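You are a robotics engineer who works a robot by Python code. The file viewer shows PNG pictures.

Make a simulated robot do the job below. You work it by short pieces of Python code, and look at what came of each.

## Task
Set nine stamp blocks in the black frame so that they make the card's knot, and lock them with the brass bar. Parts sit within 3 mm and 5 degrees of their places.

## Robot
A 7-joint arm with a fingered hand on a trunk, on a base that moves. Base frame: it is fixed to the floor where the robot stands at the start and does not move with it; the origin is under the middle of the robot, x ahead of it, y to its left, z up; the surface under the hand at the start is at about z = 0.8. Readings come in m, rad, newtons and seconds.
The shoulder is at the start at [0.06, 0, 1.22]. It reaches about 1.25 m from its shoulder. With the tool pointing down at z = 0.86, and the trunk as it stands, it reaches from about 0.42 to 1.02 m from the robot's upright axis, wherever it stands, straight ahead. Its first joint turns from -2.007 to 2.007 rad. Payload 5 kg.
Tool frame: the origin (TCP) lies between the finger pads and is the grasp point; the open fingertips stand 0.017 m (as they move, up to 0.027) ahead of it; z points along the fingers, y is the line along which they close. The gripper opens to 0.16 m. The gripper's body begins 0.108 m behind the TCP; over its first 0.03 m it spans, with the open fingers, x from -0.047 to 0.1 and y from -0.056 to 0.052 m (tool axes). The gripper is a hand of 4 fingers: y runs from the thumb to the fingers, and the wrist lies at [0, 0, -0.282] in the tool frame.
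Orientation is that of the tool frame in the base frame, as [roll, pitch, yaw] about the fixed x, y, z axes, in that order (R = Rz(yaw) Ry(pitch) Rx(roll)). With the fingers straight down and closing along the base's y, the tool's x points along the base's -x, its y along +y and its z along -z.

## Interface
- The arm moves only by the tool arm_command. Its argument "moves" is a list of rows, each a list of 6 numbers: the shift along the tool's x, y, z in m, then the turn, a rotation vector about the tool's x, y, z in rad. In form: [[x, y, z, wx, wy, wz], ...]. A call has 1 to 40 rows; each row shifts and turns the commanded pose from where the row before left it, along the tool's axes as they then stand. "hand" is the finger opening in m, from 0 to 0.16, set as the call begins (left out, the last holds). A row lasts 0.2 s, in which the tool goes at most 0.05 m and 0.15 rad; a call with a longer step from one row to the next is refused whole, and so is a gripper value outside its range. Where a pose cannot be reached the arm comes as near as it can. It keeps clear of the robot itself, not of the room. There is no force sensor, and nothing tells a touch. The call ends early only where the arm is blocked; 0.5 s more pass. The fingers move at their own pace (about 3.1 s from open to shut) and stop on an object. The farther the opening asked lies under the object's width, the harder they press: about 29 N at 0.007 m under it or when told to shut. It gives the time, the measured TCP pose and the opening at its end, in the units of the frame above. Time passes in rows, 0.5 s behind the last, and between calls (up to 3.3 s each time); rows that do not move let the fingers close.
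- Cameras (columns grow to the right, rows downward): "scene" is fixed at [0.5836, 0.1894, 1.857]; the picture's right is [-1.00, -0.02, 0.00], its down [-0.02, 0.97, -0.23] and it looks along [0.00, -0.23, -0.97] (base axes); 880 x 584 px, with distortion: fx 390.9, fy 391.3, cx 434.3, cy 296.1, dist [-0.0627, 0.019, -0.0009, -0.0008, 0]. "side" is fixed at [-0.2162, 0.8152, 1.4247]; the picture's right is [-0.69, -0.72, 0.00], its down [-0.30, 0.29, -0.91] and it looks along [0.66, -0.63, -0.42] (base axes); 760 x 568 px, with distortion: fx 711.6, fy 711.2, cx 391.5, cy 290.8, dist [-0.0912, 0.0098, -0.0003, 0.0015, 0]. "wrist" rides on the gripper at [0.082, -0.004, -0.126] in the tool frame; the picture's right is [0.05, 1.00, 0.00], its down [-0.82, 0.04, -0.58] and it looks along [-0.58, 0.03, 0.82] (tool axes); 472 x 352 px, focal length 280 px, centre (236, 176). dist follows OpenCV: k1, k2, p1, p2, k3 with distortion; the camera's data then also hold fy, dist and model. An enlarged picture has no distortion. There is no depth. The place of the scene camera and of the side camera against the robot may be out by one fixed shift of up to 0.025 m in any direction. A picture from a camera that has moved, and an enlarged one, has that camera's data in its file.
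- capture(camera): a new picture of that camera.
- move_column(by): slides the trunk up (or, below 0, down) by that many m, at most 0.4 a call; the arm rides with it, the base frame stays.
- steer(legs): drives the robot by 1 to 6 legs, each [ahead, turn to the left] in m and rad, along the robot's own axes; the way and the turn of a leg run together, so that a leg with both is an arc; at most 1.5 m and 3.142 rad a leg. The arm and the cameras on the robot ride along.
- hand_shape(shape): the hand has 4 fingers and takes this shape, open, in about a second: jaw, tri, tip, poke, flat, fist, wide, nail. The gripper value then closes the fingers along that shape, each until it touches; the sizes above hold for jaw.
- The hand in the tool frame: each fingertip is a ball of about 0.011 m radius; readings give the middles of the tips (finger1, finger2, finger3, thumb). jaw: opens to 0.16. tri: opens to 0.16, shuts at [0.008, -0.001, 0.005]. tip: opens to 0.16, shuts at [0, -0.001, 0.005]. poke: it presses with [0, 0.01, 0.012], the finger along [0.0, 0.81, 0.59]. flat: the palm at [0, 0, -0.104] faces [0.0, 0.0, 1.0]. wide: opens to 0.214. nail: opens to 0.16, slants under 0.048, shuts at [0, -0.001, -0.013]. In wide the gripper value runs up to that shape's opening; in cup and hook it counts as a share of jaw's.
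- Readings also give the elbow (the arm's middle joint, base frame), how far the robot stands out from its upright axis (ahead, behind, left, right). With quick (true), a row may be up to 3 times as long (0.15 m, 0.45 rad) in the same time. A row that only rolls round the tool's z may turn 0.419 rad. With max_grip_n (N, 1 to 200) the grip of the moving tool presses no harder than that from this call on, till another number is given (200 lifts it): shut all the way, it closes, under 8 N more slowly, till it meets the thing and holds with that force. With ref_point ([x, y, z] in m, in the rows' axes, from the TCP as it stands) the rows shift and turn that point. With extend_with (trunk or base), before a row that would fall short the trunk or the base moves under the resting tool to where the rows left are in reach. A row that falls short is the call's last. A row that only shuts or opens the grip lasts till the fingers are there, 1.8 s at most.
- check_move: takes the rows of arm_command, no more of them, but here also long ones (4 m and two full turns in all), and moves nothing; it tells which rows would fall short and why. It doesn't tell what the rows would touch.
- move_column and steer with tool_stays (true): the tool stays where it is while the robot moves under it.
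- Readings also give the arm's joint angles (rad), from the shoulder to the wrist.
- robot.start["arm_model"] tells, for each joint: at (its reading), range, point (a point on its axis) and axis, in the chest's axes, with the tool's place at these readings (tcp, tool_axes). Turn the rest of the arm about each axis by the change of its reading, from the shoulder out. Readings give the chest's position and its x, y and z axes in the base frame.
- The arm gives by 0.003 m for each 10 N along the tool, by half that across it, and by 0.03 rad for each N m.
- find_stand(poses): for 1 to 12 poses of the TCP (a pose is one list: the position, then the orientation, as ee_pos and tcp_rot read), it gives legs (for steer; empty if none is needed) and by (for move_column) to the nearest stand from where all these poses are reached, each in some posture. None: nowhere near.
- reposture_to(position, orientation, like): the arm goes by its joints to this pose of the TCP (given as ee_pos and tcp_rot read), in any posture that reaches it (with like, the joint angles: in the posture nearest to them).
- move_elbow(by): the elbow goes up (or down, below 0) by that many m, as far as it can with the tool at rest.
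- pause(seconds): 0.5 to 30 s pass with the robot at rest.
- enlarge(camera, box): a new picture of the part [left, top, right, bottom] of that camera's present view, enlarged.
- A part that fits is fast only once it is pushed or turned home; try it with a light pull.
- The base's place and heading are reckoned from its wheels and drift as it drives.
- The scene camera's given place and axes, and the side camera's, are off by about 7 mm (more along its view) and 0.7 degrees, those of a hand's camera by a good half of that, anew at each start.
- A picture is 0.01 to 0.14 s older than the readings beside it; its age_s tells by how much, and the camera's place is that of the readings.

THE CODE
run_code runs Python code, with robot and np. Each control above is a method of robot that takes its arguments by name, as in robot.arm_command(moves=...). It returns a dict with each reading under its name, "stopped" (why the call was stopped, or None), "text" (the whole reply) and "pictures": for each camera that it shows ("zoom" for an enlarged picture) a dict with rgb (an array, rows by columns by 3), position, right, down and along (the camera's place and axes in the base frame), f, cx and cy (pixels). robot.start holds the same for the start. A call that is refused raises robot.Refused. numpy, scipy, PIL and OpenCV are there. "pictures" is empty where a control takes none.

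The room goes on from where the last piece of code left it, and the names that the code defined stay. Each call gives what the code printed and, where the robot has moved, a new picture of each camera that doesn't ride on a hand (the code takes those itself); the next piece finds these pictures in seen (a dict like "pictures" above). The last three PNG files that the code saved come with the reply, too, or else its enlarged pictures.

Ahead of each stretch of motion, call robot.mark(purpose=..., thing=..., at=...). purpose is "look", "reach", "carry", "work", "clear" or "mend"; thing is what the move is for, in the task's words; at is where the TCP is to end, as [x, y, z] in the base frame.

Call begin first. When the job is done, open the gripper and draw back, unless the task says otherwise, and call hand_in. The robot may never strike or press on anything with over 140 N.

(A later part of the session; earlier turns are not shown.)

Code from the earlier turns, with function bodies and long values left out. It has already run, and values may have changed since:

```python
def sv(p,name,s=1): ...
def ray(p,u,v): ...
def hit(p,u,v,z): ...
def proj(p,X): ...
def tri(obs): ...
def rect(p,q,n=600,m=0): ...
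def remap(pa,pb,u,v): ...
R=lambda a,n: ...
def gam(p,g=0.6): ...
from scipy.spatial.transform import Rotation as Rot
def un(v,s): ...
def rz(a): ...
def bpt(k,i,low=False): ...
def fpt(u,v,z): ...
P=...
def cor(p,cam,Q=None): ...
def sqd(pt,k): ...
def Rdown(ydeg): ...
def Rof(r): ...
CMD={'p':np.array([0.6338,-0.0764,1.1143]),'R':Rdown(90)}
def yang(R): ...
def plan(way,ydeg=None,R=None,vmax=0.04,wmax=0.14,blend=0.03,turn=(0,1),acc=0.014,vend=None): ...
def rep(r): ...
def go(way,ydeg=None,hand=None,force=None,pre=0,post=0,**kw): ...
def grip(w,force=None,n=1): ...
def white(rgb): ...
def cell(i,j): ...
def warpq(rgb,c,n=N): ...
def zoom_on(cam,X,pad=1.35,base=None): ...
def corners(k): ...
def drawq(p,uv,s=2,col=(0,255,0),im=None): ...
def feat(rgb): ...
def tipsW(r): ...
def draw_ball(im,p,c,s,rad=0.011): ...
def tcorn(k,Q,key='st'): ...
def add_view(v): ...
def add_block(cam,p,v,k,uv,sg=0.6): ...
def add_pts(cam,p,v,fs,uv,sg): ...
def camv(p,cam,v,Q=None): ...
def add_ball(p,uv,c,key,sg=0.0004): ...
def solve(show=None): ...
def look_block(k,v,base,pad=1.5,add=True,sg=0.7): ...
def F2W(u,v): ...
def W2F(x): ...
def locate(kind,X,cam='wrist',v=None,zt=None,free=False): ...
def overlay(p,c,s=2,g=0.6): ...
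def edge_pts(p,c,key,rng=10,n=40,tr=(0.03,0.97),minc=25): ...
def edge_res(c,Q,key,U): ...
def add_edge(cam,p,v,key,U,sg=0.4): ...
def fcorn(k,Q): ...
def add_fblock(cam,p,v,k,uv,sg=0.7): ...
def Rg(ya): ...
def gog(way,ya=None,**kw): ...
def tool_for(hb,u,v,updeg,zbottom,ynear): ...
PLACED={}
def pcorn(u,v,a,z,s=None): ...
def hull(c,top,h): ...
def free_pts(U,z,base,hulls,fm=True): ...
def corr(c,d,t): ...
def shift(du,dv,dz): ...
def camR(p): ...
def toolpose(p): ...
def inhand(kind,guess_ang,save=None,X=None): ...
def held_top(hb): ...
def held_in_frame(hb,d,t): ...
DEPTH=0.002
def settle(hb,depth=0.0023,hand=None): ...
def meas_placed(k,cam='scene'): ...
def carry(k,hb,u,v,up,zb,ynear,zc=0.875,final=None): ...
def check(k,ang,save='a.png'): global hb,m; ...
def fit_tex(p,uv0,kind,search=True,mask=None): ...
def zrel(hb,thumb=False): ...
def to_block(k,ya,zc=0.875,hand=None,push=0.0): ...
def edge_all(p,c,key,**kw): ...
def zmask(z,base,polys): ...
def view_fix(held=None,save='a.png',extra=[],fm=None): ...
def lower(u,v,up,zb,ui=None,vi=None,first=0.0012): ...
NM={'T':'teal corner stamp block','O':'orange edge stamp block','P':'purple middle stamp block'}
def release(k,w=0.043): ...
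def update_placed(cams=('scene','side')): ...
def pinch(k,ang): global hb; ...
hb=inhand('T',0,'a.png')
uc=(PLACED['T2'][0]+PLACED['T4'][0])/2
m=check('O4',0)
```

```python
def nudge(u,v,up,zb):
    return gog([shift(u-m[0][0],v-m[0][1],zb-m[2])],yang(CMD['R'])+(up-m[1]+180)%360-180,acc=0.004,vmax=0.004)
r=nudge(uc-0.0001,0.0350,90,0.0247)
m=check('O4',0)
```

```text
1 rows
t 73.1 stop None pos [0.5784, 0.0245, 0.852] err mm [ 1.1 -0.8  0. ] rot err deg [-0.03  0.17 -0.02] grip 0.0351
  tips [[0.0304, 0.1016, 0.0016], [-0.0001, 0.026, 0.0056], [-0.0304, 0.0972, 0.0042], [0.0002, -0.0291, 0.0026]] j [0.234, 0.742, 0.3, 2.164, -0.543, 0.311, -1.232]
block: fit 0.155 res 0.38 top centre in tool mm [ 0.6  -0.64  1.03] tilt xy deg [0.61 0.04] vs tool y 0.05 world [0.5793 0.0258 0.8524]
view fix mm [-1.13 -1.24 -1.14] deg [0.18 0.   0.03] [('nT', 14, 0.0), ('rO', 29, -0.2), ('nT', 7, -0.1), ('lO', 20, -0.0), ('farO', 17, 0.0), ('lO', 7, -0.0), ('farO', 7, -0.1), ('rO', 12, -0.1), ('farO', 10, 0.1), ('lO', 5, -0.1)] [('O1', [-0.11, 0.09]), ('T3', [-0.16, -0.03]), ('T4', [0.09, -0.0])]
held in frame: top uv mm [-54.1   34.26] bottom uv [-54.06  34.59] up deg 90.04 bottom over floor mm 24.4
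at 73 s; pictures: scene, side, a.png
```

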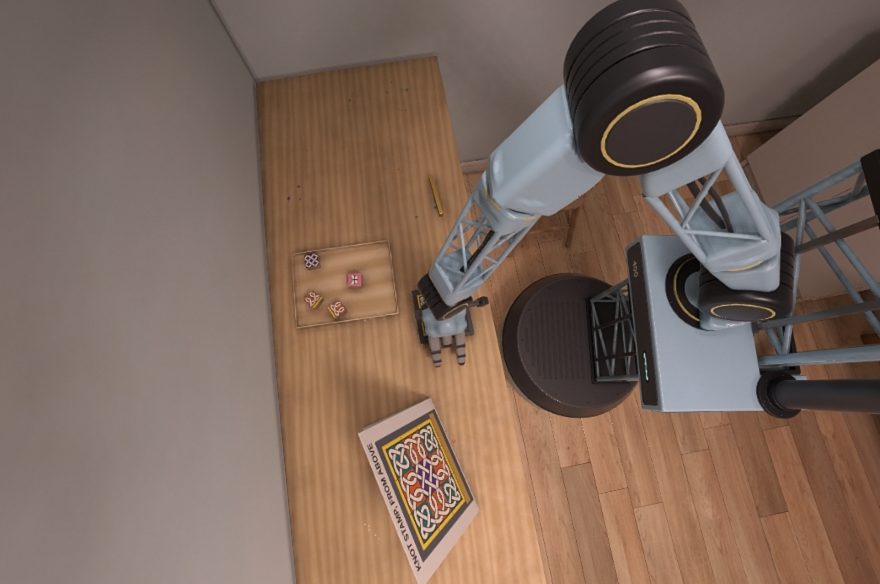

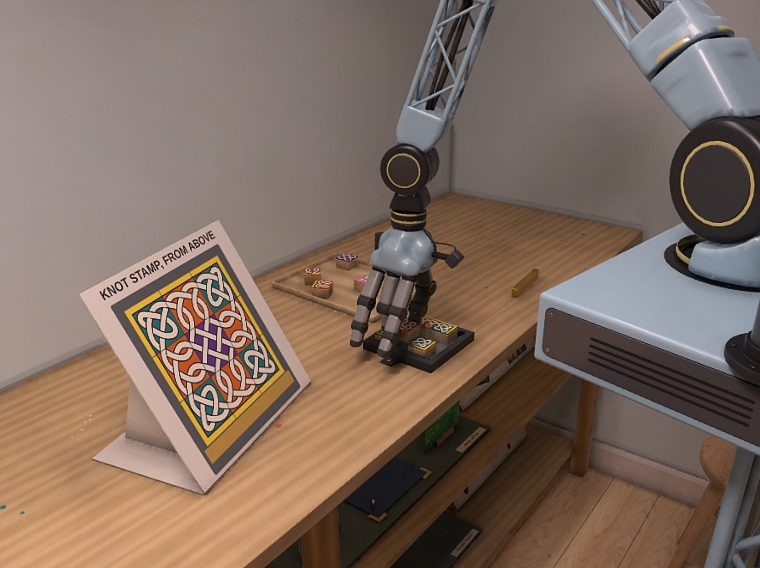

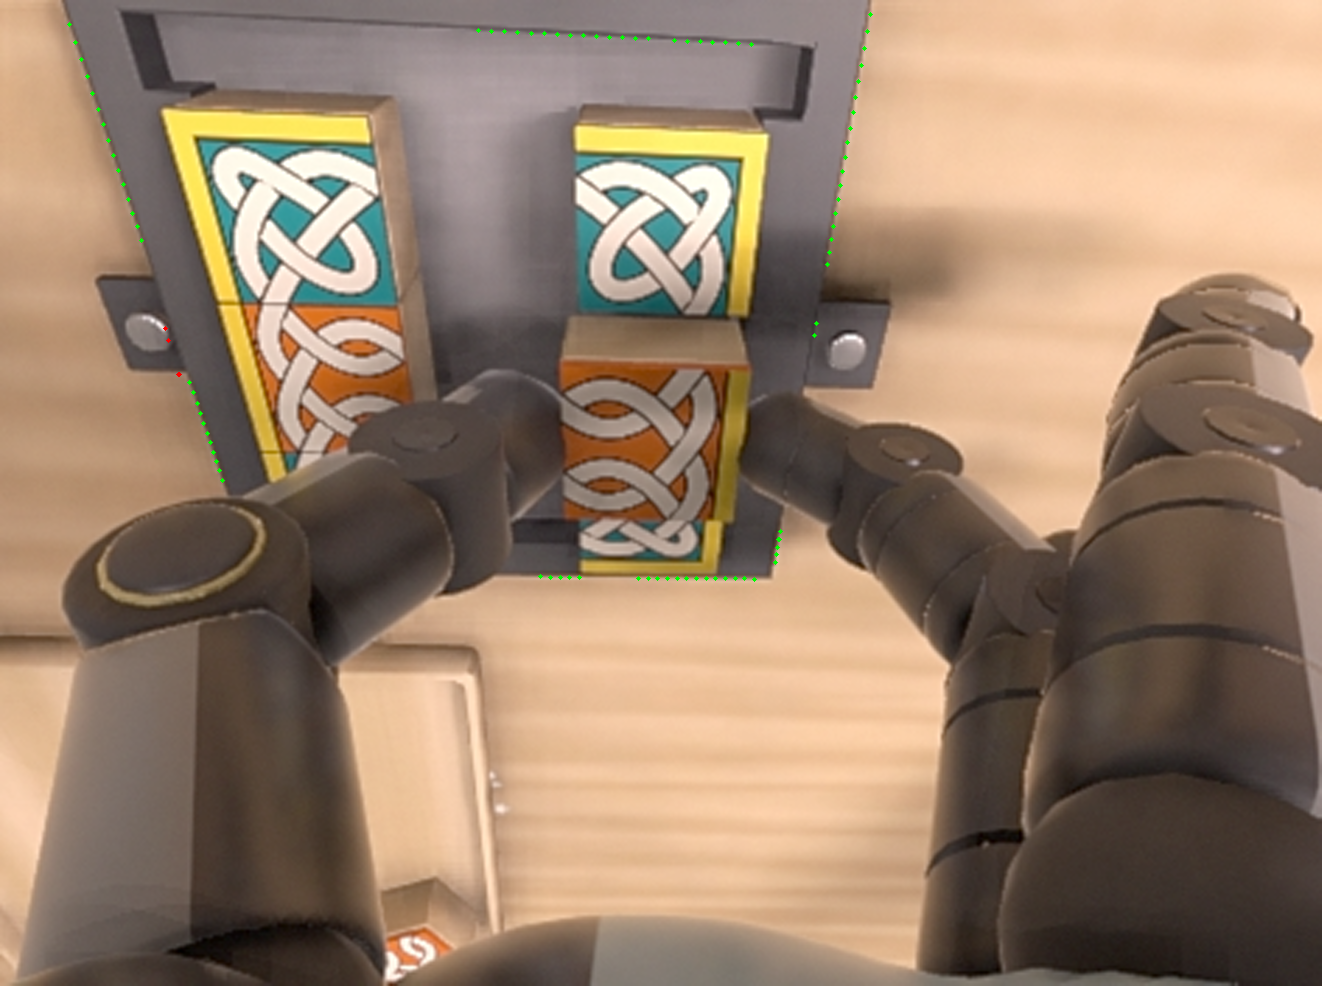

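```python
def enter(k,ang,u,v,up,zb=0.020):
    h0=hb;r=nudge(u,v,up,zb);check(k,ang,None)
    d=np.linalg.norm(hb[0]-h0[0]);a=np.degrees(np.linalg.norm(Rot.from_matrix(hb[1]@h0[1].T).as_rotvec()))
    print('change in the hand',round(d*1000,2),'mm',round(a,2),'deg');return d<0.0006 and a<1.5 and m[2]<0.022
if enter('O4',0,uc-0.0002,m[0][1],90):
    r=lower(uc-0.0002,0.0372,90,zrel(hb),vi=0.0350)
    m=check('O4',0)
```

```text
2 rows
t 73.9 stop None pos [0.5781, 0.0256, 0.8477] err mm [1.1 0.3 0.1] rot err deg [-0.05  0.28 -0.04] grip 0.0351
  tips [[0.0304, 0.1016, 0.0016], [-0.0001, 0.026, 0.0056], [-0.0304, 0.0972, 0.0042], [0.0002, -0.0291, 0.0026]] j [0.229, 0.75, 0.293, 2.162, -0.548, 0.304, -1.229]
block: fit 0.154 res 0.37 top centre in tool mm [ 0.61 -0.64  1.02] tilt xy deg [0.59 0.11] vs tool y 0.05 world [0.5782 0.0251 0.8459]
view fix mm [-0.6  -0.79  0.83] deg [0.2 0.  0. ] [('nT', 30, 0.1), ('rO', 29, -0.2), ('nT', 7, -0.0), ('lO', 19, 0.0), ('farO', 9, -0.0), ('lO', 9, 0.0), ('farO', 5, -0.1), ('rO', 11, -0.0), ('farO', 4, 0.1), ('lO', 7, -0.1)] [('O1', [-0.09, 0.09]), ('T3', [-0.14, -0.02]), ('T4', [0.07, 0.52])]
held in frame: top uv mm [-54.66  34.1 ] bottom uv [-54.64  34.43] up deg 90.02 bottom over floor mm 19.8
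change in the hand 0.01 mm 0.01 deg
5 rows
t 75.4 stop None pos [0.5768, 0.0267, 0.836] err mm [ 0.1 -1.5  1.1] rot err deg [-0.15  0.15  0.21] grip 0.0343
  tips [[0.0304, 0.1016, 0.0016], [-0.0004, 0.0248, 0.0053], [-0.0304, 0.0972, 0.0042], [0.0002, -0.0291, 0.0026]] j [0.204, 0.771, 0.271, 2.159, -0.557, 0.279, -1.213]
block: fit 0.152 res 0.34 top centre in tool mm [ 0.55 -1.05  1.03] tilt xy deg [ 0.15 -0.2 ] vs tool y 0.07 world [0.5784 0.0272 0.8351]
view fix mm [-1.24 -0.5  -0.56] deg [ 0.19 -0.07  0.06] [('nT', 33, 0.1), ('rO', 23, -0.1), ('nT', 7, 0.0), ('lO', 16, 0.0), ('farO', 13, -0.1), ('lO', 11, -0.0), ('farO', 9, -0.1), ('rO', 12, -0.0), ('farO', 4, 0.1), ('lO', 11, -0.0)] [('T3', [-0.19, 0.0]), ('T2', [-0.05, -0.07]), ('T4', [0.06, 0.57])]
held in frame: top uv mm [-54.66  36.56] bottom uv [-54.53  36.68] up deg 90.05 bottom over floor mm 7.66
at 75 s; pictures: scene, side, a.png
```

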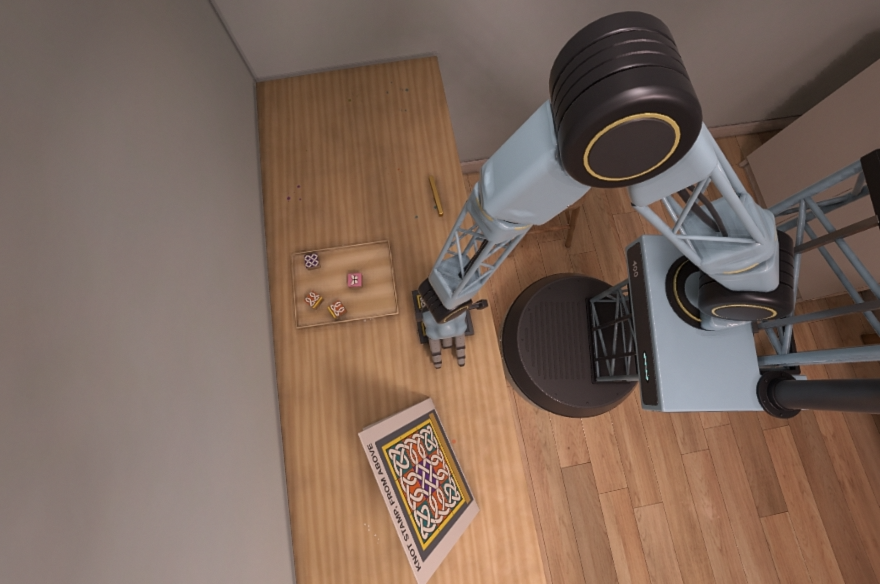

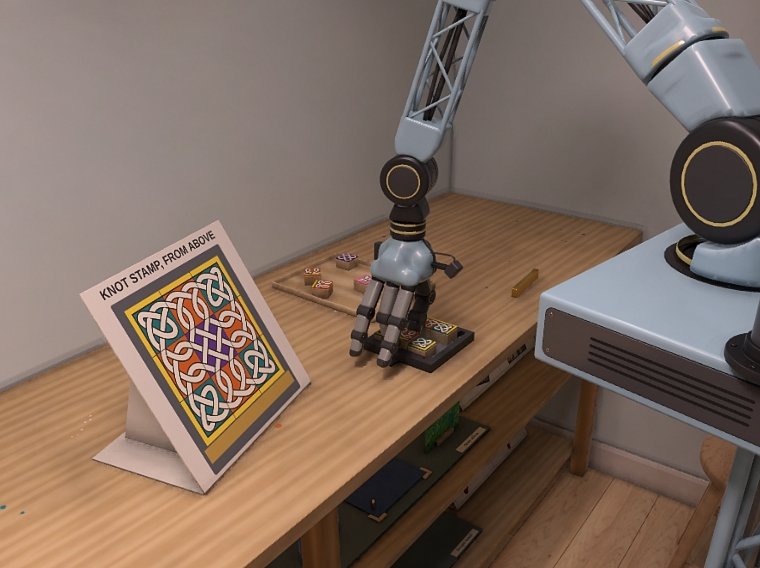

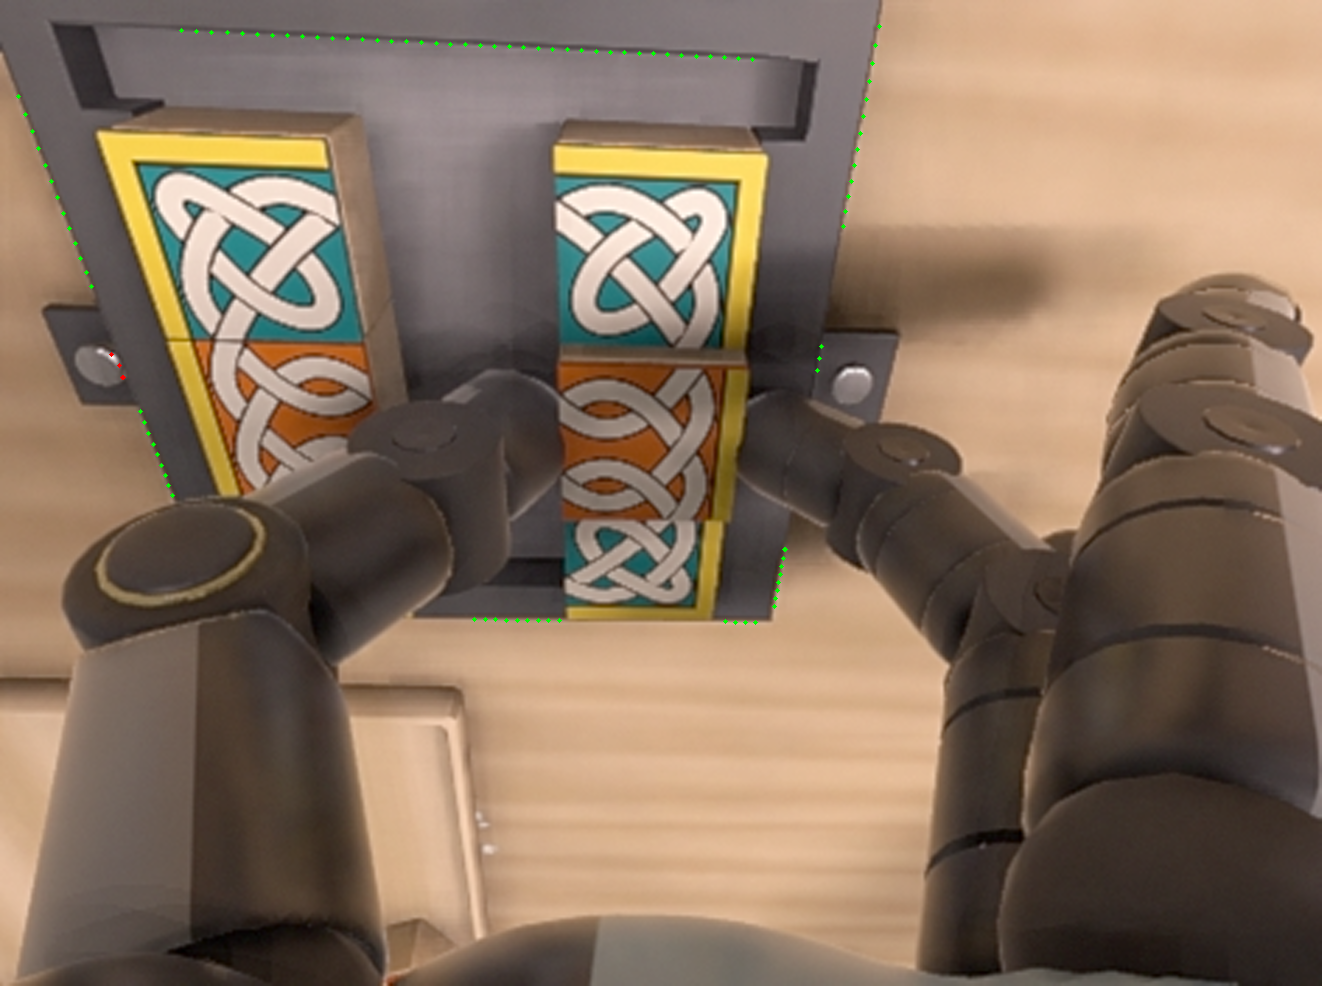

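```python
r=release('O4',0.042)
r=to_block('O3',np.degrees(P['O3a']))
update_placed()
r=pinch('O3',0)
vc=(PLACED['T1'][1]+PLACED['T2'][1])/2
r=carry('O3',hb,-0.0200,vc,0,P['zfl']+P['H']+0.0015,10)
m=check('O3',0);print(vc)
```

```text
t 76.9 stop None pos [0.5777, 0.0289, 0.8363] err mm [1.  0.7 1.4] rot err deg [0.14 0.2  0.09] grip 0.0417
  tips [[0.0302, 0.1151, -0.0067], [-0.0001, 0.0309, 0.0049], [-0.0302, 0.1173, -0.0085], [-0.0001, -0.0328, 0.0047]] j [0.204, 0.771, 0.272, 2.161, -0.557, 0.279, -1.213]
15 rows
t 80.5 stop None pos [0.8624, -0.015, 0.8284] err mm [0.8 0.4 0.6] rot err deg [-0.13 -0.02 -0.01] grip 0.0429
  tips [[0.0301, 0.1251, -0.015], [-0.0003, 0.0322, 0.0053], [-0.0291, 0.123, -0.0131], [-0.0001, -0.0328, 0.0047]] j [0.106, 1.061, 0.129, 1.365, -0.138, 0.689, -0.559]
O1 [('scene', 0.1, -53.81, -36.79, np.float64(-90.0)), ('side', 0.07, -53.87, -36.7, np.float64(-90.0))]
T1 [('scene', 0.1, -17.9, -36.76, np.float64(-90.0)), ('side', 0.06, -17.93, -36.63, np.float64(-90.1))]
T3 [('scene', 0.1, -90.29, -36.79, np.float64(-179.9)), ('side', 0.13, -90.2, -36.7, np.float64(-179.8))]
T2 [('scene', 0.1, -17.77, 36.24, np.float64(-0.1)), ('side', 0.13, -17.84, 36.39, np.float64(-0.0))]
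T4 [('scene', 0.1, -91.03, 36.37, np.float64(89.9)), ('side', 0.05, -90.95, 36.68, np.float64(89.9))]
O4 [('scene', 0.1, -54.68, 36.51, np.float64(90.0)), ('side', 0.06, -54.7, 36.71, np.float64(90.0))]
block: fit 0.09 res 0.07 top centre in tool mm [ 0.26 -1.62  2.2 ] tilt xy deg [ 0.04 -0.09] vs tool y -0.01 world [ 0.8623 -0.0144  0.826 ]
t 81.8 stop None pos [0.8629, -0.0151, 0.8285] err mm [1.3 0.3 0.7] rot err deg [-0.13 -0.02 -0.01] grip 0.033
  tips [[0.0296, 0.1092, -0.0045], [-0.0009, 0.0267, 0.0056], [-0.0296, 0.1064, -0.0003], [-0.0002, -0.0272, 0.0045]] j [0.106, 1.061, 0.129, 1.363, -0.138, 0.691, -0.559]
block: fit 0.096 res 0.07 top centre in tool mm [0.8  0.32 1.93] tilt xy deg [-0.13 -0.74] vs tool y 0.55 world [ 0.864  -0.0128  0.8266]
13 rows
t 84.9 stop None pos [0.6182, -0.0038, 0.8556] err mm [0.7 0.5 1.6] rot err deg [0.06 0.3  0.42] grip 0.0328
  tips [[0.0304, 0.0945, 0.0052], [-0.0001, 0.0268, 0.0061], [-0.0303, 0.1048, 0.0001], [-0.0002, -0.0272, 0.0045]] j [0.019, 0.731, 0.007, 2.101, 0.019, 0.269, -0.206]
block: fit 0.092 res 0.06 top centre in tool mm [0.85 0.42 1.95] tilt xy deg [-0.28 -0.28] vs tool y 0.54 world [ 0.6197 -0.0023  0.8522]
view fix mm [-0.84 -0.23  0.13] deg [ 0.01 -0.06  0.08] [('nB', 19, -0.1), ('nO', 37, 0.1), ('farO', 25, 0.1), ('farO', 16, 0.0), ('rO', 20, 0.0), ('nB', 12, -0.1), ('nO', 15, 0.1), ('rO', 12, 0.0), ('farO', 11, 0.0), ('rO', 7, 0.0)] [('T2', [0.13, 0.06]), ('T4', [0.01, -0.01]), ('O4', [-0.02, -0.06])]
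held in frame: top uv mm [-18.74   0.47] bottom uv [-18.62   0.33] up deg 0.4 bottom over floor mm 25.47
-0.0001899190312650914
at 85 s; pictures: scene, side, a.png
```

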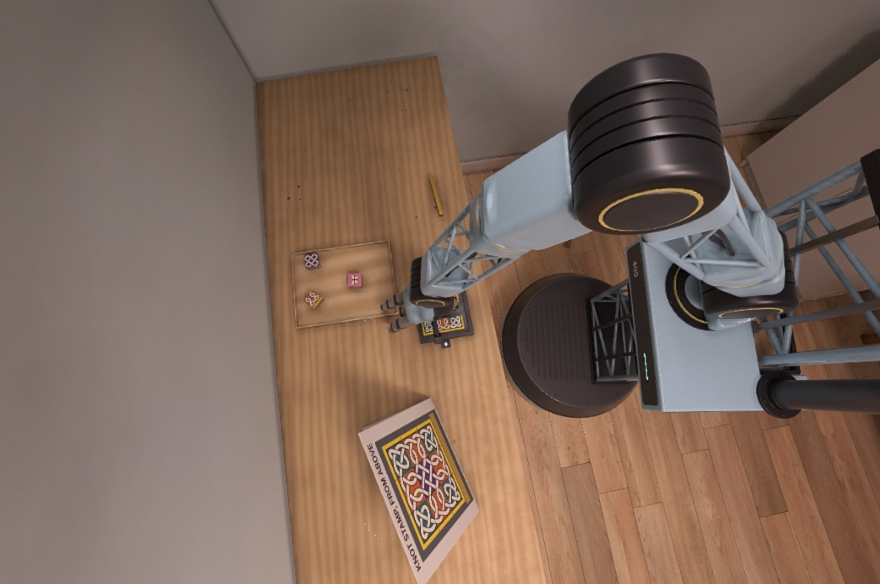

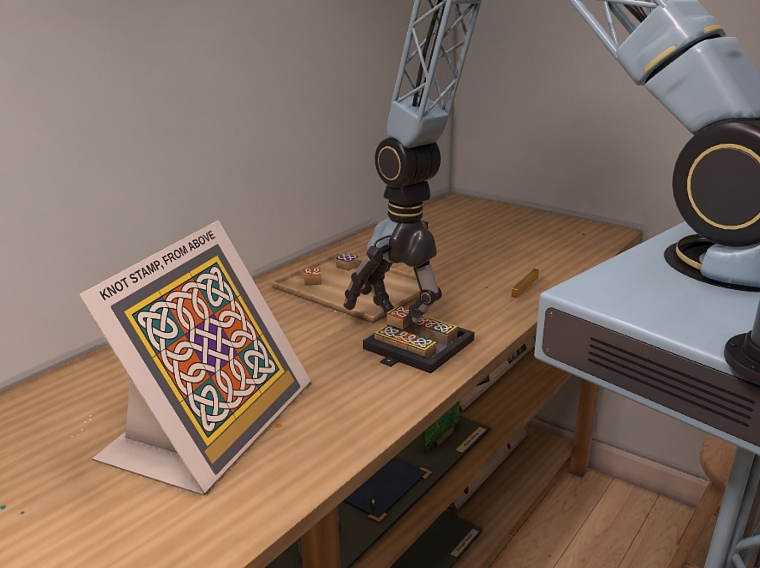

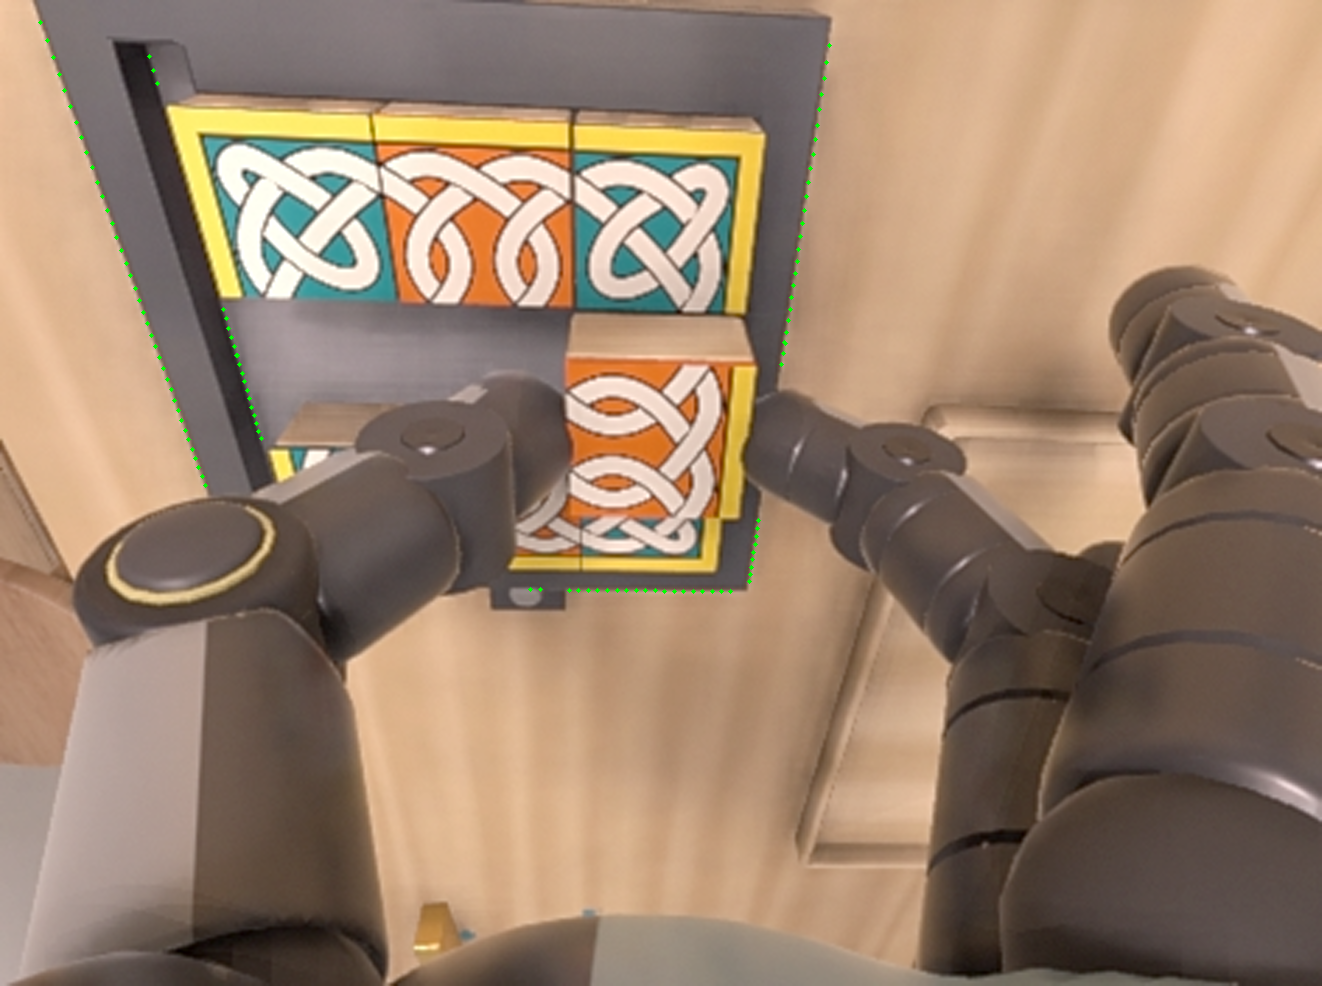

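```python
r=nudge(-0.0197,vc,0,0.0245);m=check('O3',0,None)
if abs(m[0][1]-vc)<0.0004 and abs(m[1])<0.5:
    if enter('O3',0,m[0][0],vc,0):
        r=lower(-0.0175,vc,0,zrel(hb),ui=-0.0195)
        m=check('O3',0)
```

```text
1 rows
t 85.4 stop None pos [0.6175, -0.0044, 0.8542] err mm [0.9 0.6 1.2] rot err deg [0.08 0.25 0.3 ] grip 0.0328
  tips [[0.0304, 0.0945, 0.0052], [-0.0001, 0.0268, 0.0061], [-0.0303, 0.1048, 0.0001], [-0.0002, -0.0272, 0.0045]] j [0.019, 0.733, 0.005, 2.103, 0.023, 0.265, -0.201]
block: fit 0.094 res 0.07 top centre in tool mm [0.85 0.42 1.95] tilt xy deg [-0.26 -0.28] vs tool y 0.54 world [ 0.6192 -0.0042  0.8511]
view fix mm [-0.99  0.85  0.18] deg [-0.02 -0.06  0.05] [('nB', 19, -0.1), ('nO', 37, 0.1), ('farO', 26, 0.1), ('farO', 17, 0.1), ('rO', 21, 0.0), ('nB', 12, -0.1), ('nO', 14, 0.1), ('rO', 12, -0.0), ('farO', 12, -0.0), ('rO', 8, 0.1)] [('T2', [0.14, 0.05]), ('T4', [0.02, -0.01]), ('O4', [-0.02, -0.06])]
held in frame: top uv mm [-19.57  -0.24] bottom uv [-19.45  -0.38] up deg -0.11 bottom over floor mm 24.38
2 rows
t 86.2 stop None pos [0.6174, -0.0054, 0.8497] err mm [ 0.8 -0.5  1.1] rot err deg [0.08 0.25 0.2 ] grip 0.0328
  tips [[0.0304, 0.0945, 0.0052], [-0.0001, 0.0268, 0.0061], [-0.0303, 0.1048, 0.0001], [-0.0002, -0.0272, 0.0045]] j [0.019, 0.742, 0.005, 2.101, 0.023, 0.26, -0.201]
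block: fit 0.094 res 0.07 top centre in tool mm [0.85 0.43 1.95] tilt xy deg [-0.16 -0.3 ] vs tool y 0.55 world [ 0.6192 -0.003   0.8462]
view fix mm [-0.88 -0.34  0.87] deg [-0.12 -0.01 -0.  ] [('nB', 19, -0.1), ('nO', 34, 0.1), ('farO', 24, 0.1), ('farO', 17, 0.0), ('rO', 22, 0.0), ('nB', 13, -0.1), ('nO', 15, 0.1), ('rO', 13, 0.0), ('farO', 12, 0.0), ('rO', 8, 0.0)] [('T2', [0.14, 0.06]), ('T4', [0.02, -0.02]), ('O4', [-0.02, -0.06])]
held in frame: top uv mm [-19.43  -0.23] bottom uv [-19.32  -0.36] up deg -0.1 bottom over floor mm 20.15
change in the hand 0.0 mm 0.0 deg
5 rows
t 87.6 stop None pos [0.6183, -0.0045, 0.8348] err mm [-0.1 -0.   0.1] rot err deg [0.08 0.25 0.1 ] grip 0.0328
  tips [[0.0304, 0.0945, 0.0052], [-0.0003, 0.0263, 0.0058], [-0.0303, 0.1048, 0.0001], [-0.0002, -0.0272, 0.0045]] j [0.016, 0.77, 0.005, 2.091, 0.023, 0.241, -0.199]
block: fit 0.094 res 0.04 top centre in tool mm [0.8  0.35 1.93] tilt xy deg [-0.36 -0.15] vs tool y 0.62 world [ 0.6201 -0.0023  0.8348]
view fix mm [-0.37  0.03 -1.45] deg [ 0.06 -0.02  0.  ] [('nB', 19, -0.2), ('nO', 24, 0.1), ('farO', 22, 0.1), ('farO', 20, 0.0), ('rO', 27, 0.0), ('nB', 15, -0.2), ('nO', 14, 0.1), ('rO', 18, 0.0), ('farO', 15, -0.0), ('rO', 8, -0.0)] [('T1', [-0.03, -0.0]), ('T2', [0.14, 0.31]), ('T4', [0.01, -0.02]), ('O4', [-0.04, -0.06])]
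held in frame: top uv mm [-17.93   0.55] bottom uv [-17.88   0.42] up deg -0.03 bottom over floor mm 6.42
at 88 s; pictures: scene, side, a.png
```

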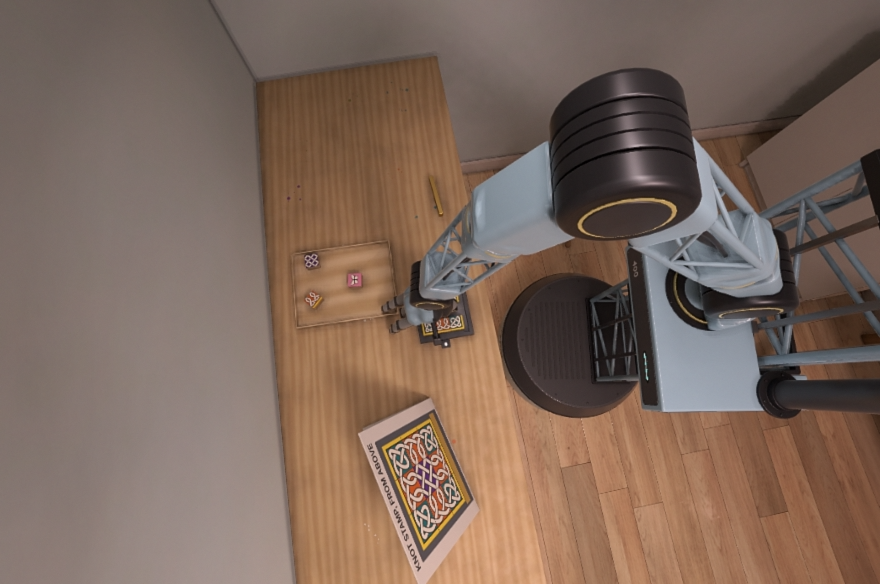

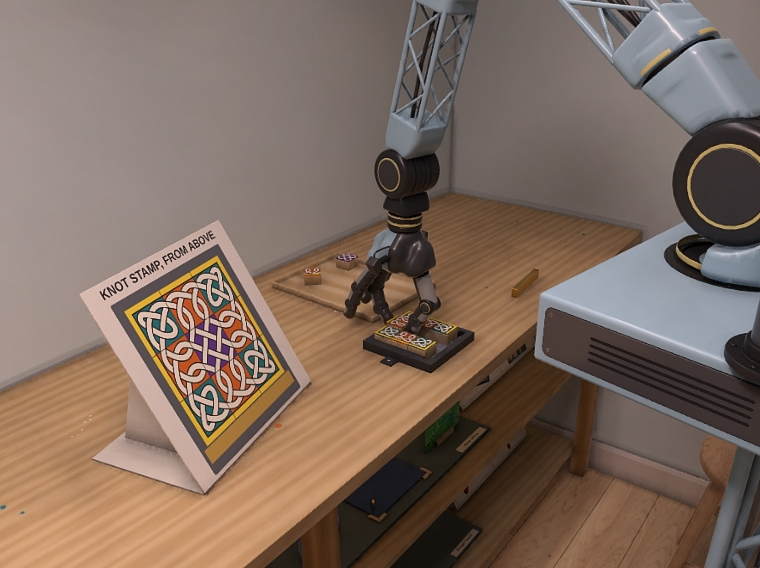

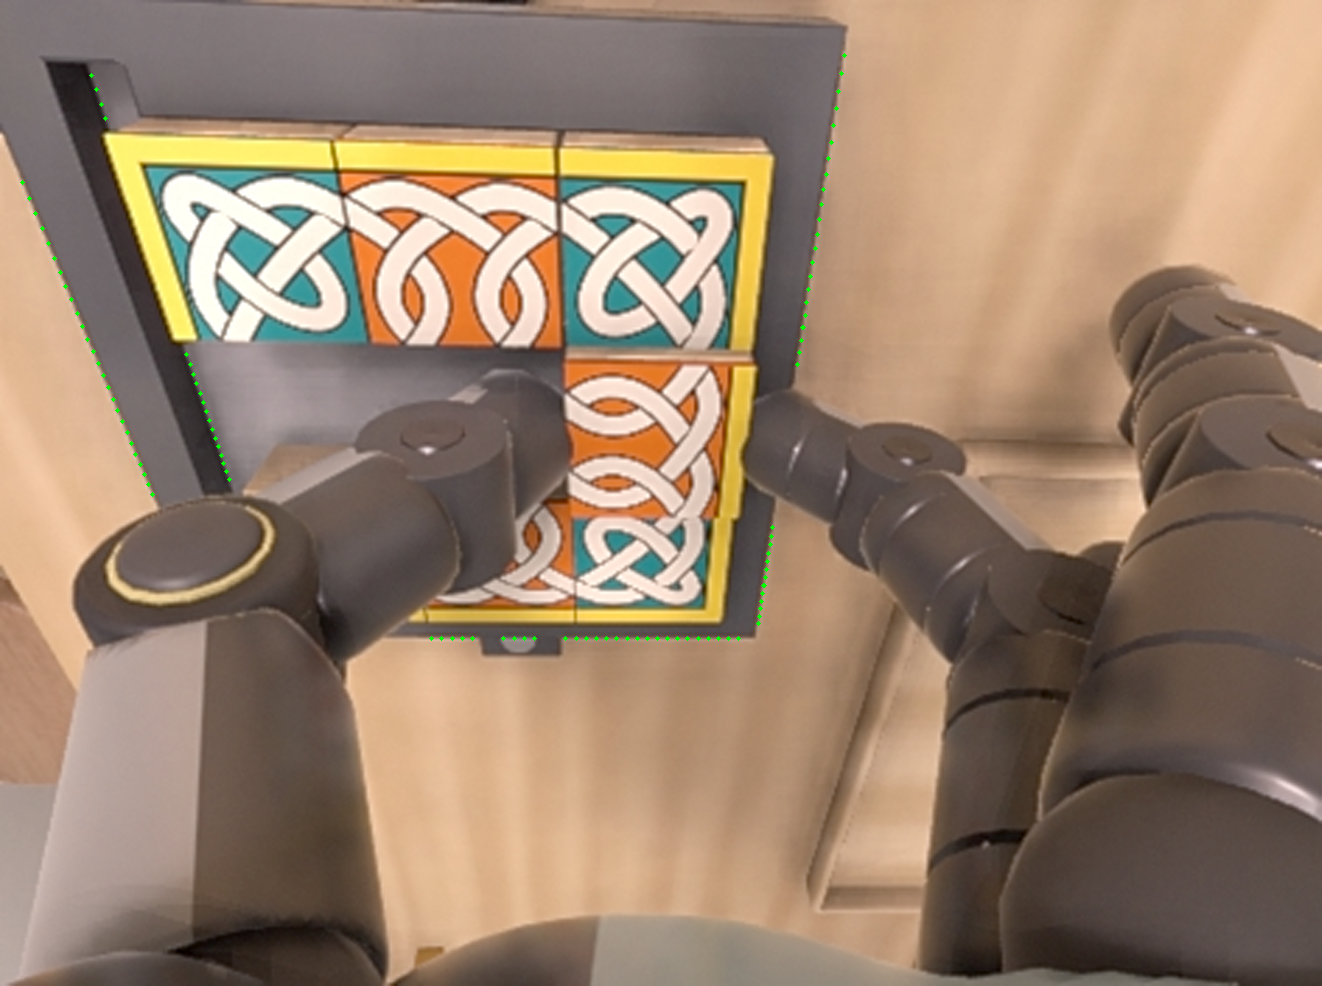

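```python
r=release('O3',0.0435)
k='O2';ya=np.degrees(P['O2a'])-180;p=CMD['p'];g=np.array([P[k+'x'],P[k+'y'],P['zt']+DEPTH])-Rdown(ya)[:,1]*0.001
robot.mark(purpose='reach',thing=NM['O'],at=[float(x) for x in g])
r=gog([[p[0],p[1],0.875],[g[0]-0.003,g[1],0.875],g],ya,blend=0.022,turn=(0.12,0.7),vend=(0.005,0.012))
update_placed()
r=pinch('O2',180)
vc=(PLACED['T3'][1]+PLACED['T4'][1])/2
t,ya=tool_for(hb,-0.0915,vc,180,P['zfl']+P['H']+0.0015,10);p=CMD['p']
robot.mark(purpose='carry',thing=NM['O'],at=[float(t[0]),float(t[1]),0.838])
r=gog([[p[0]-0.002,p[1],0.878],[t[0],t[1],0.878],t],ya,blend=0.02,turn=(0.25,0.88),vmax=0.035,acc=0.011,vend=(0.006,0.012))
m=check('O2',180);print(vc)
```

```text
t 89.1 stop None pos [0.6185, -0.0049, 0.835] err mm [ 0.1 -0.4  0.3] rot err deg [0.08 0.25 0.1 ] grip 0.0433
  tips [[0.0303, 0.1208, -0.0103], [-0.0005, 0.0319, 0.0058], [-0.0298, 0.1153, -0.0057], [-0.0001, -0.0344, 0.0037]] j [0.017, 0.77, 0.005, 2.091, 0.023, 0.241, -0.201]
15 rows
t 92.5 stop None pos [0.9272, -0.0404, 0.8295] err mm [0.  0.6 1.7] rot err deg [0.27 0.09 0.25] grip 0.0434
  tips [[0.0305, 0.1249, -0.0147], [-0.0005, 0.0319, 0.0058], [-0.0306, 0.1246, -0.0141], [-0.0001, -0.0344, 0.0037]] j [-0.072, 1.187, -0.222, 1.093, 0.248, 0.85, 0.443]
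O1 [('scene', 0.2, -53.79, -36.73, np.float64(-90.1)), ('side', 0.07, -53.9, -36.7, np.float64(-90.0))]
T1 [('scene', 0.1, -17.92, -36.79, np.float64(-90.0)), ('side', 0.06, -17.95, -36.67, np.float64(-90.1))]
T3 [('scene', 'hidden'), ('side', 0.13, -90.21, -36.7, np.float64(-179.8))]
T2 [('scene', 0.1, -17.91, 36.48, np.float64(-0.0)), ('side', 0.13, -17.84, 36.58, np.float64(0.0))]
T4 [('scene', 0.1, -91.08, 36.56, np.float64(89.9)), ('side', 0.04, -91.05, 36.58, np.float64(89.9))]
O4 [('scene', 0.1, -54.68, 36.51, np.float64(90.0)), ('side', 0.06, -54.71, 36.71, np.float64(90.0))]
O3 [('scene', 0.1, -17.8, -0.16, np.float64(-0.3)), ('side', 0.14, -17.9, -0.02, np.float64(-0.3))]
block: fit 0.121 res 0.07 top centre in tool mm [-1.79  0.03  2.27] tilt xy deg [-0.05 -0.09] vs tool y 179.78 world [ 0.9274 -0.0414  0.8267]
t 93.8 stop None pos [0.9273, -0.0403, 0.8297] err mm [0.1 0.7 1.9] rot err deg [0.16 0.03 0.14] grip 0.0329
  tips [[0.0301, 0.1113, -0.0035], [0.0007, 0.0248, 0.0059], [-0.0306, 0.1107, -0.0043], [0.0002, -0.0291, 0.0038]] j [-0.072, 1.185, -0.222, 1.094, 0.248, 0.85, 0.442]
block: fit 0.14 res 0.04 top centre in tool mm [-1.99 -0.78  2.17] tilt xy deg [-0.03 -0.39] vs tool y 179.85 world [ 0.9267 -0.041   0.827 ]
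17 rows
t 97.6 stop None pos [0.5488, -0.0129, 0.8561] err mm [1.1 0.9 1.8] rot err deg [ 0.04  0.13 -0.12] grip 0.033
  tips [[0.031, 0.1018, 0.0016], [0.0007, 0.0248, 0.0059], [-0.0295, 0.0945, 0.0039], [0.0002, -0.0291, 0.0038]] j [0.044, 0.679, 0.009, 2.271, 0.028, 0.15, -0.241]
block: fit 0.101 res 0.05 top centre in tool mm [-2.02 -0.68  2.23] tilt xy deg [ 0.2  -0.13] vs tool y 179.86 world [ 0.5498 -0.0155  0.8516]
view fix mm [-0.63  0.34 -0.  ] deg [-0.1  -0.11  0.04] [('nB', 20, 0.4), ('nO', 24, -0.1), ('farO', 35, -0.0), ('nB', 4, 2.5), ('nO', 6, -0.1), ('rO', 33, 0.0), ('rO', 16, 0.0), ('farO', 14, -0.0), ('rO', 16, 0.0)] [('T2', [0.03, 0.05]), ('T4', [-0.03, -0.02]), ('O4', [-0.03, -0.03])]
held in frame: top uv mm [-89.59   0.22] bottom uv [-89.49   0.25] up deg -180.12 bottom over floor mm 24.67
-6.56041735884183e-05
at 98 s; pictures: scene, side, a.png
```

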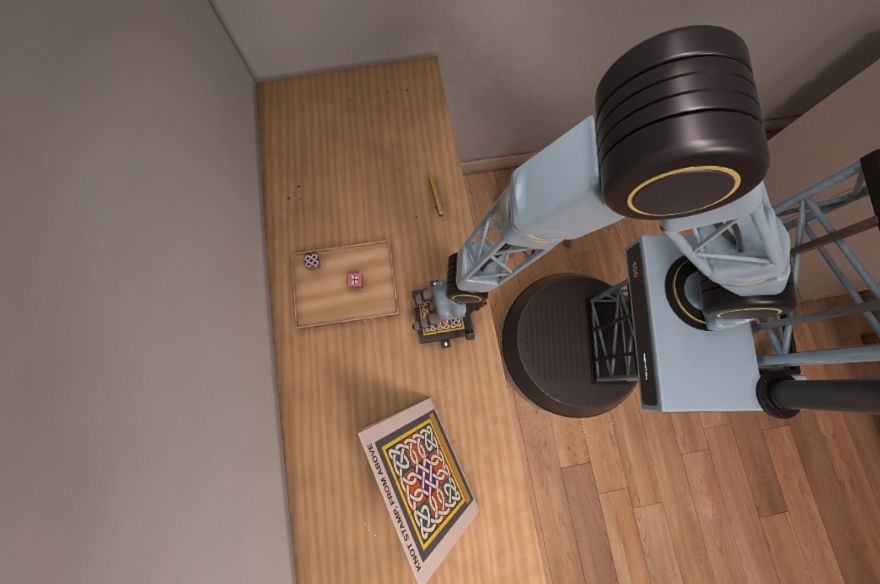

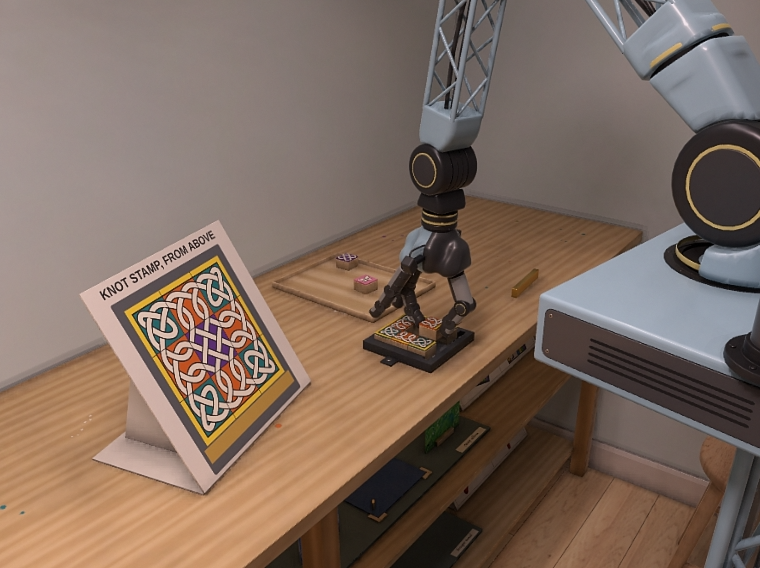

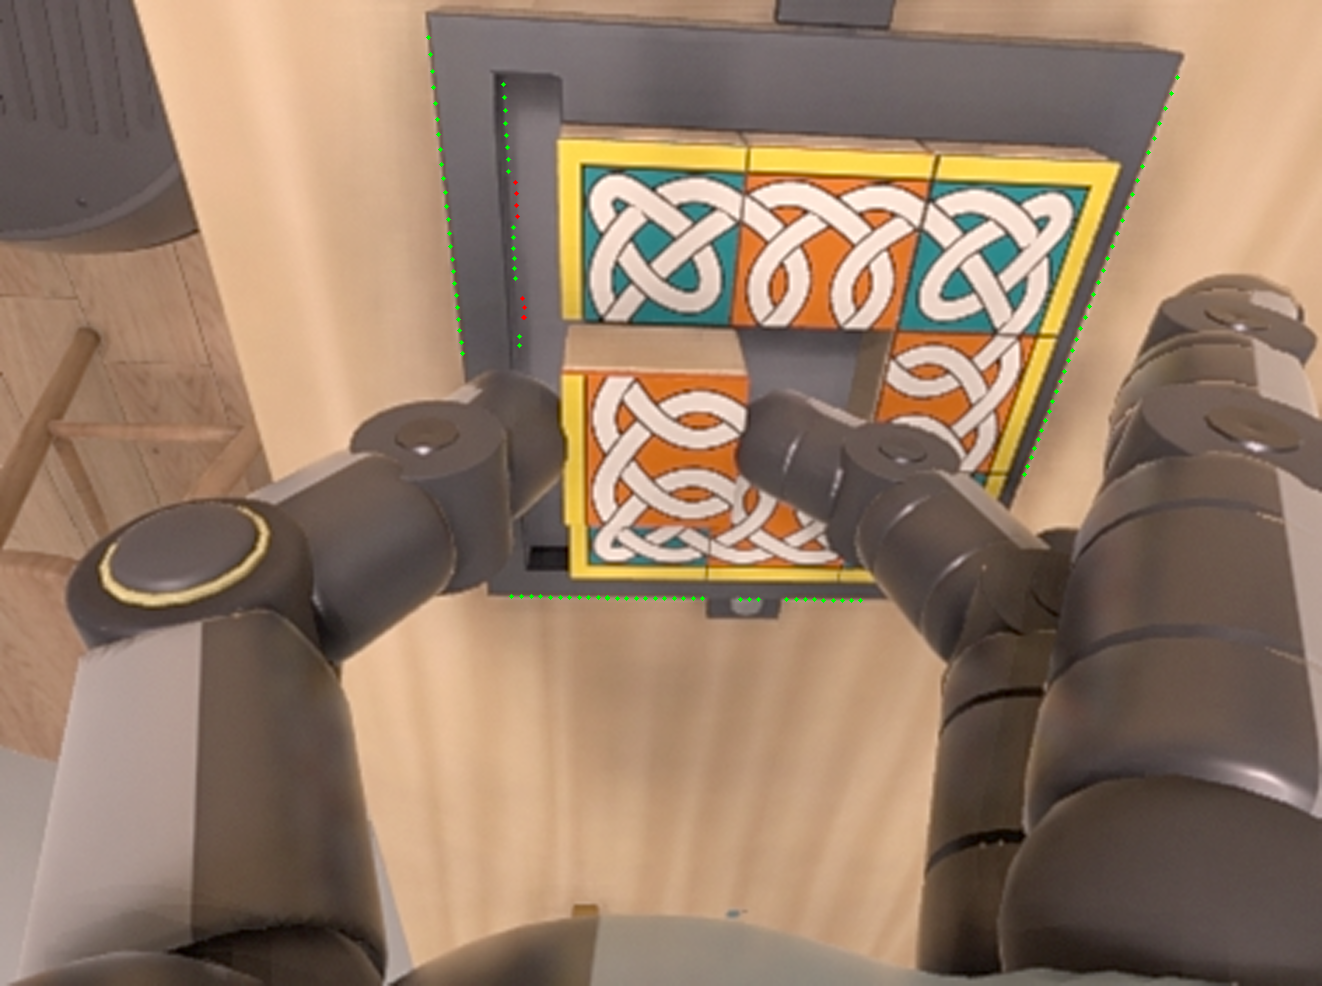

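```python
if enter('O2',180,-0.0908,vc-0.0001,180):
    r=lower(-0.0913,vc,180,0.0088)
    m=check('O2',180)
    SD=robot.enlarge(camera='side',box=[365,290,475,372])['pictures']['zoom'];sv(gam(SD,0.6),'b.png',1.5)
```

```text
2 rows
t 98.2 stop None pos [0.5472, -0.014, 0.8503] err mm [0.7 0.4 0.7] rot err deg [ 0.04  0.13 -0.24] grip 0.033
  tips [[0.031, 0.1018, 0.0016], [0.0007, 0.0248, 0.0059], [-0.0295, 0.0945, 0.0039], [0.0002, -0.0291, 0.0038]] j [0.045, 0.688, 0.01, 2.272, 0.028, 0.141, -0.243]
block: fit 0.101 res 0.05 top centre in tool mm [-2.02 -0.68  2.23] tilt xy deg [ 0.18 -0.09] vs tool y 179.85 world [ 0.5478 -0.0159  0.8471]
view fix mm [-0.2  -0.29  0.2 ] deg [-0.07 -0.11 -0.05] [('nB', 14, 0.3), ('nO', 23, -0.1), ('farO', 33, 0.0), ('nO', 6, -0.1), ('rO', 35, 0.0), ('rO', 16, 0.0), ('farO', 16, 0.0), ('rO', 18, 0.0)] [('T2', [0.02, 0.07]), ('T4', [-0.03, -0.03]), ('O4', [-0.01, -0.03])]
held in frame: top uv mm [-91.35  -0.49] bottom uv [-91.26  -0.46] up deg -180.1 bottom over floor mm 20.37
change in the hand 0.0 mm 0.01 deg
4 rows
t 99.5 stop None pos [0.5484, -0.0139, 0.8392] err mm [2.  0.1 1.2] rot err deg [-0.03  0.17  0.12] grip 0.033
  tips [[0.031, 0.1018, 0.0016], [0.0007, 0.0248, 0.0059], [-0.0295, 0.0945, 0.0039], [0.0002, -0.0291, 0.0038]] j [0.045, 0.712, 0.012, 2.265, 0.024, 0.124, -0.246]
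block: fit 0.102 res 0.04 top centre in tool mm [-2.02 -0.68  2.23] tilt xy deg [-0.17 -0.2 ] vs tool y 179.78 world [ 0.5486 -0.0165  0.8367]
view fix mm [-0.22  1.37 -0.18] deg [-0.08 -0.09  0.05] [('nB', 13, 0.3), ('nO', 22, -0.1), ('farO', 24, -0.0), ('nO', 7, -0.1), ('rO', 37, -0.0), ('rO', 16, 0.0), ('farO', 15, 0.0), ('rO', 20, -0.0)] [('T3', [-0.0, 0.02]), ('T2', [0.06, 0.07]), ('T4', [0.0, 0.02]), ('O4', [-0.23, -0.18])]
held in frame: top uv mm [-90.32   0.47] bottom uv [-90.22   0.35] up deg -179.65 bottom over floor mm 9.63
at 99 s; pictures: scene, side, a.png, b.png
```

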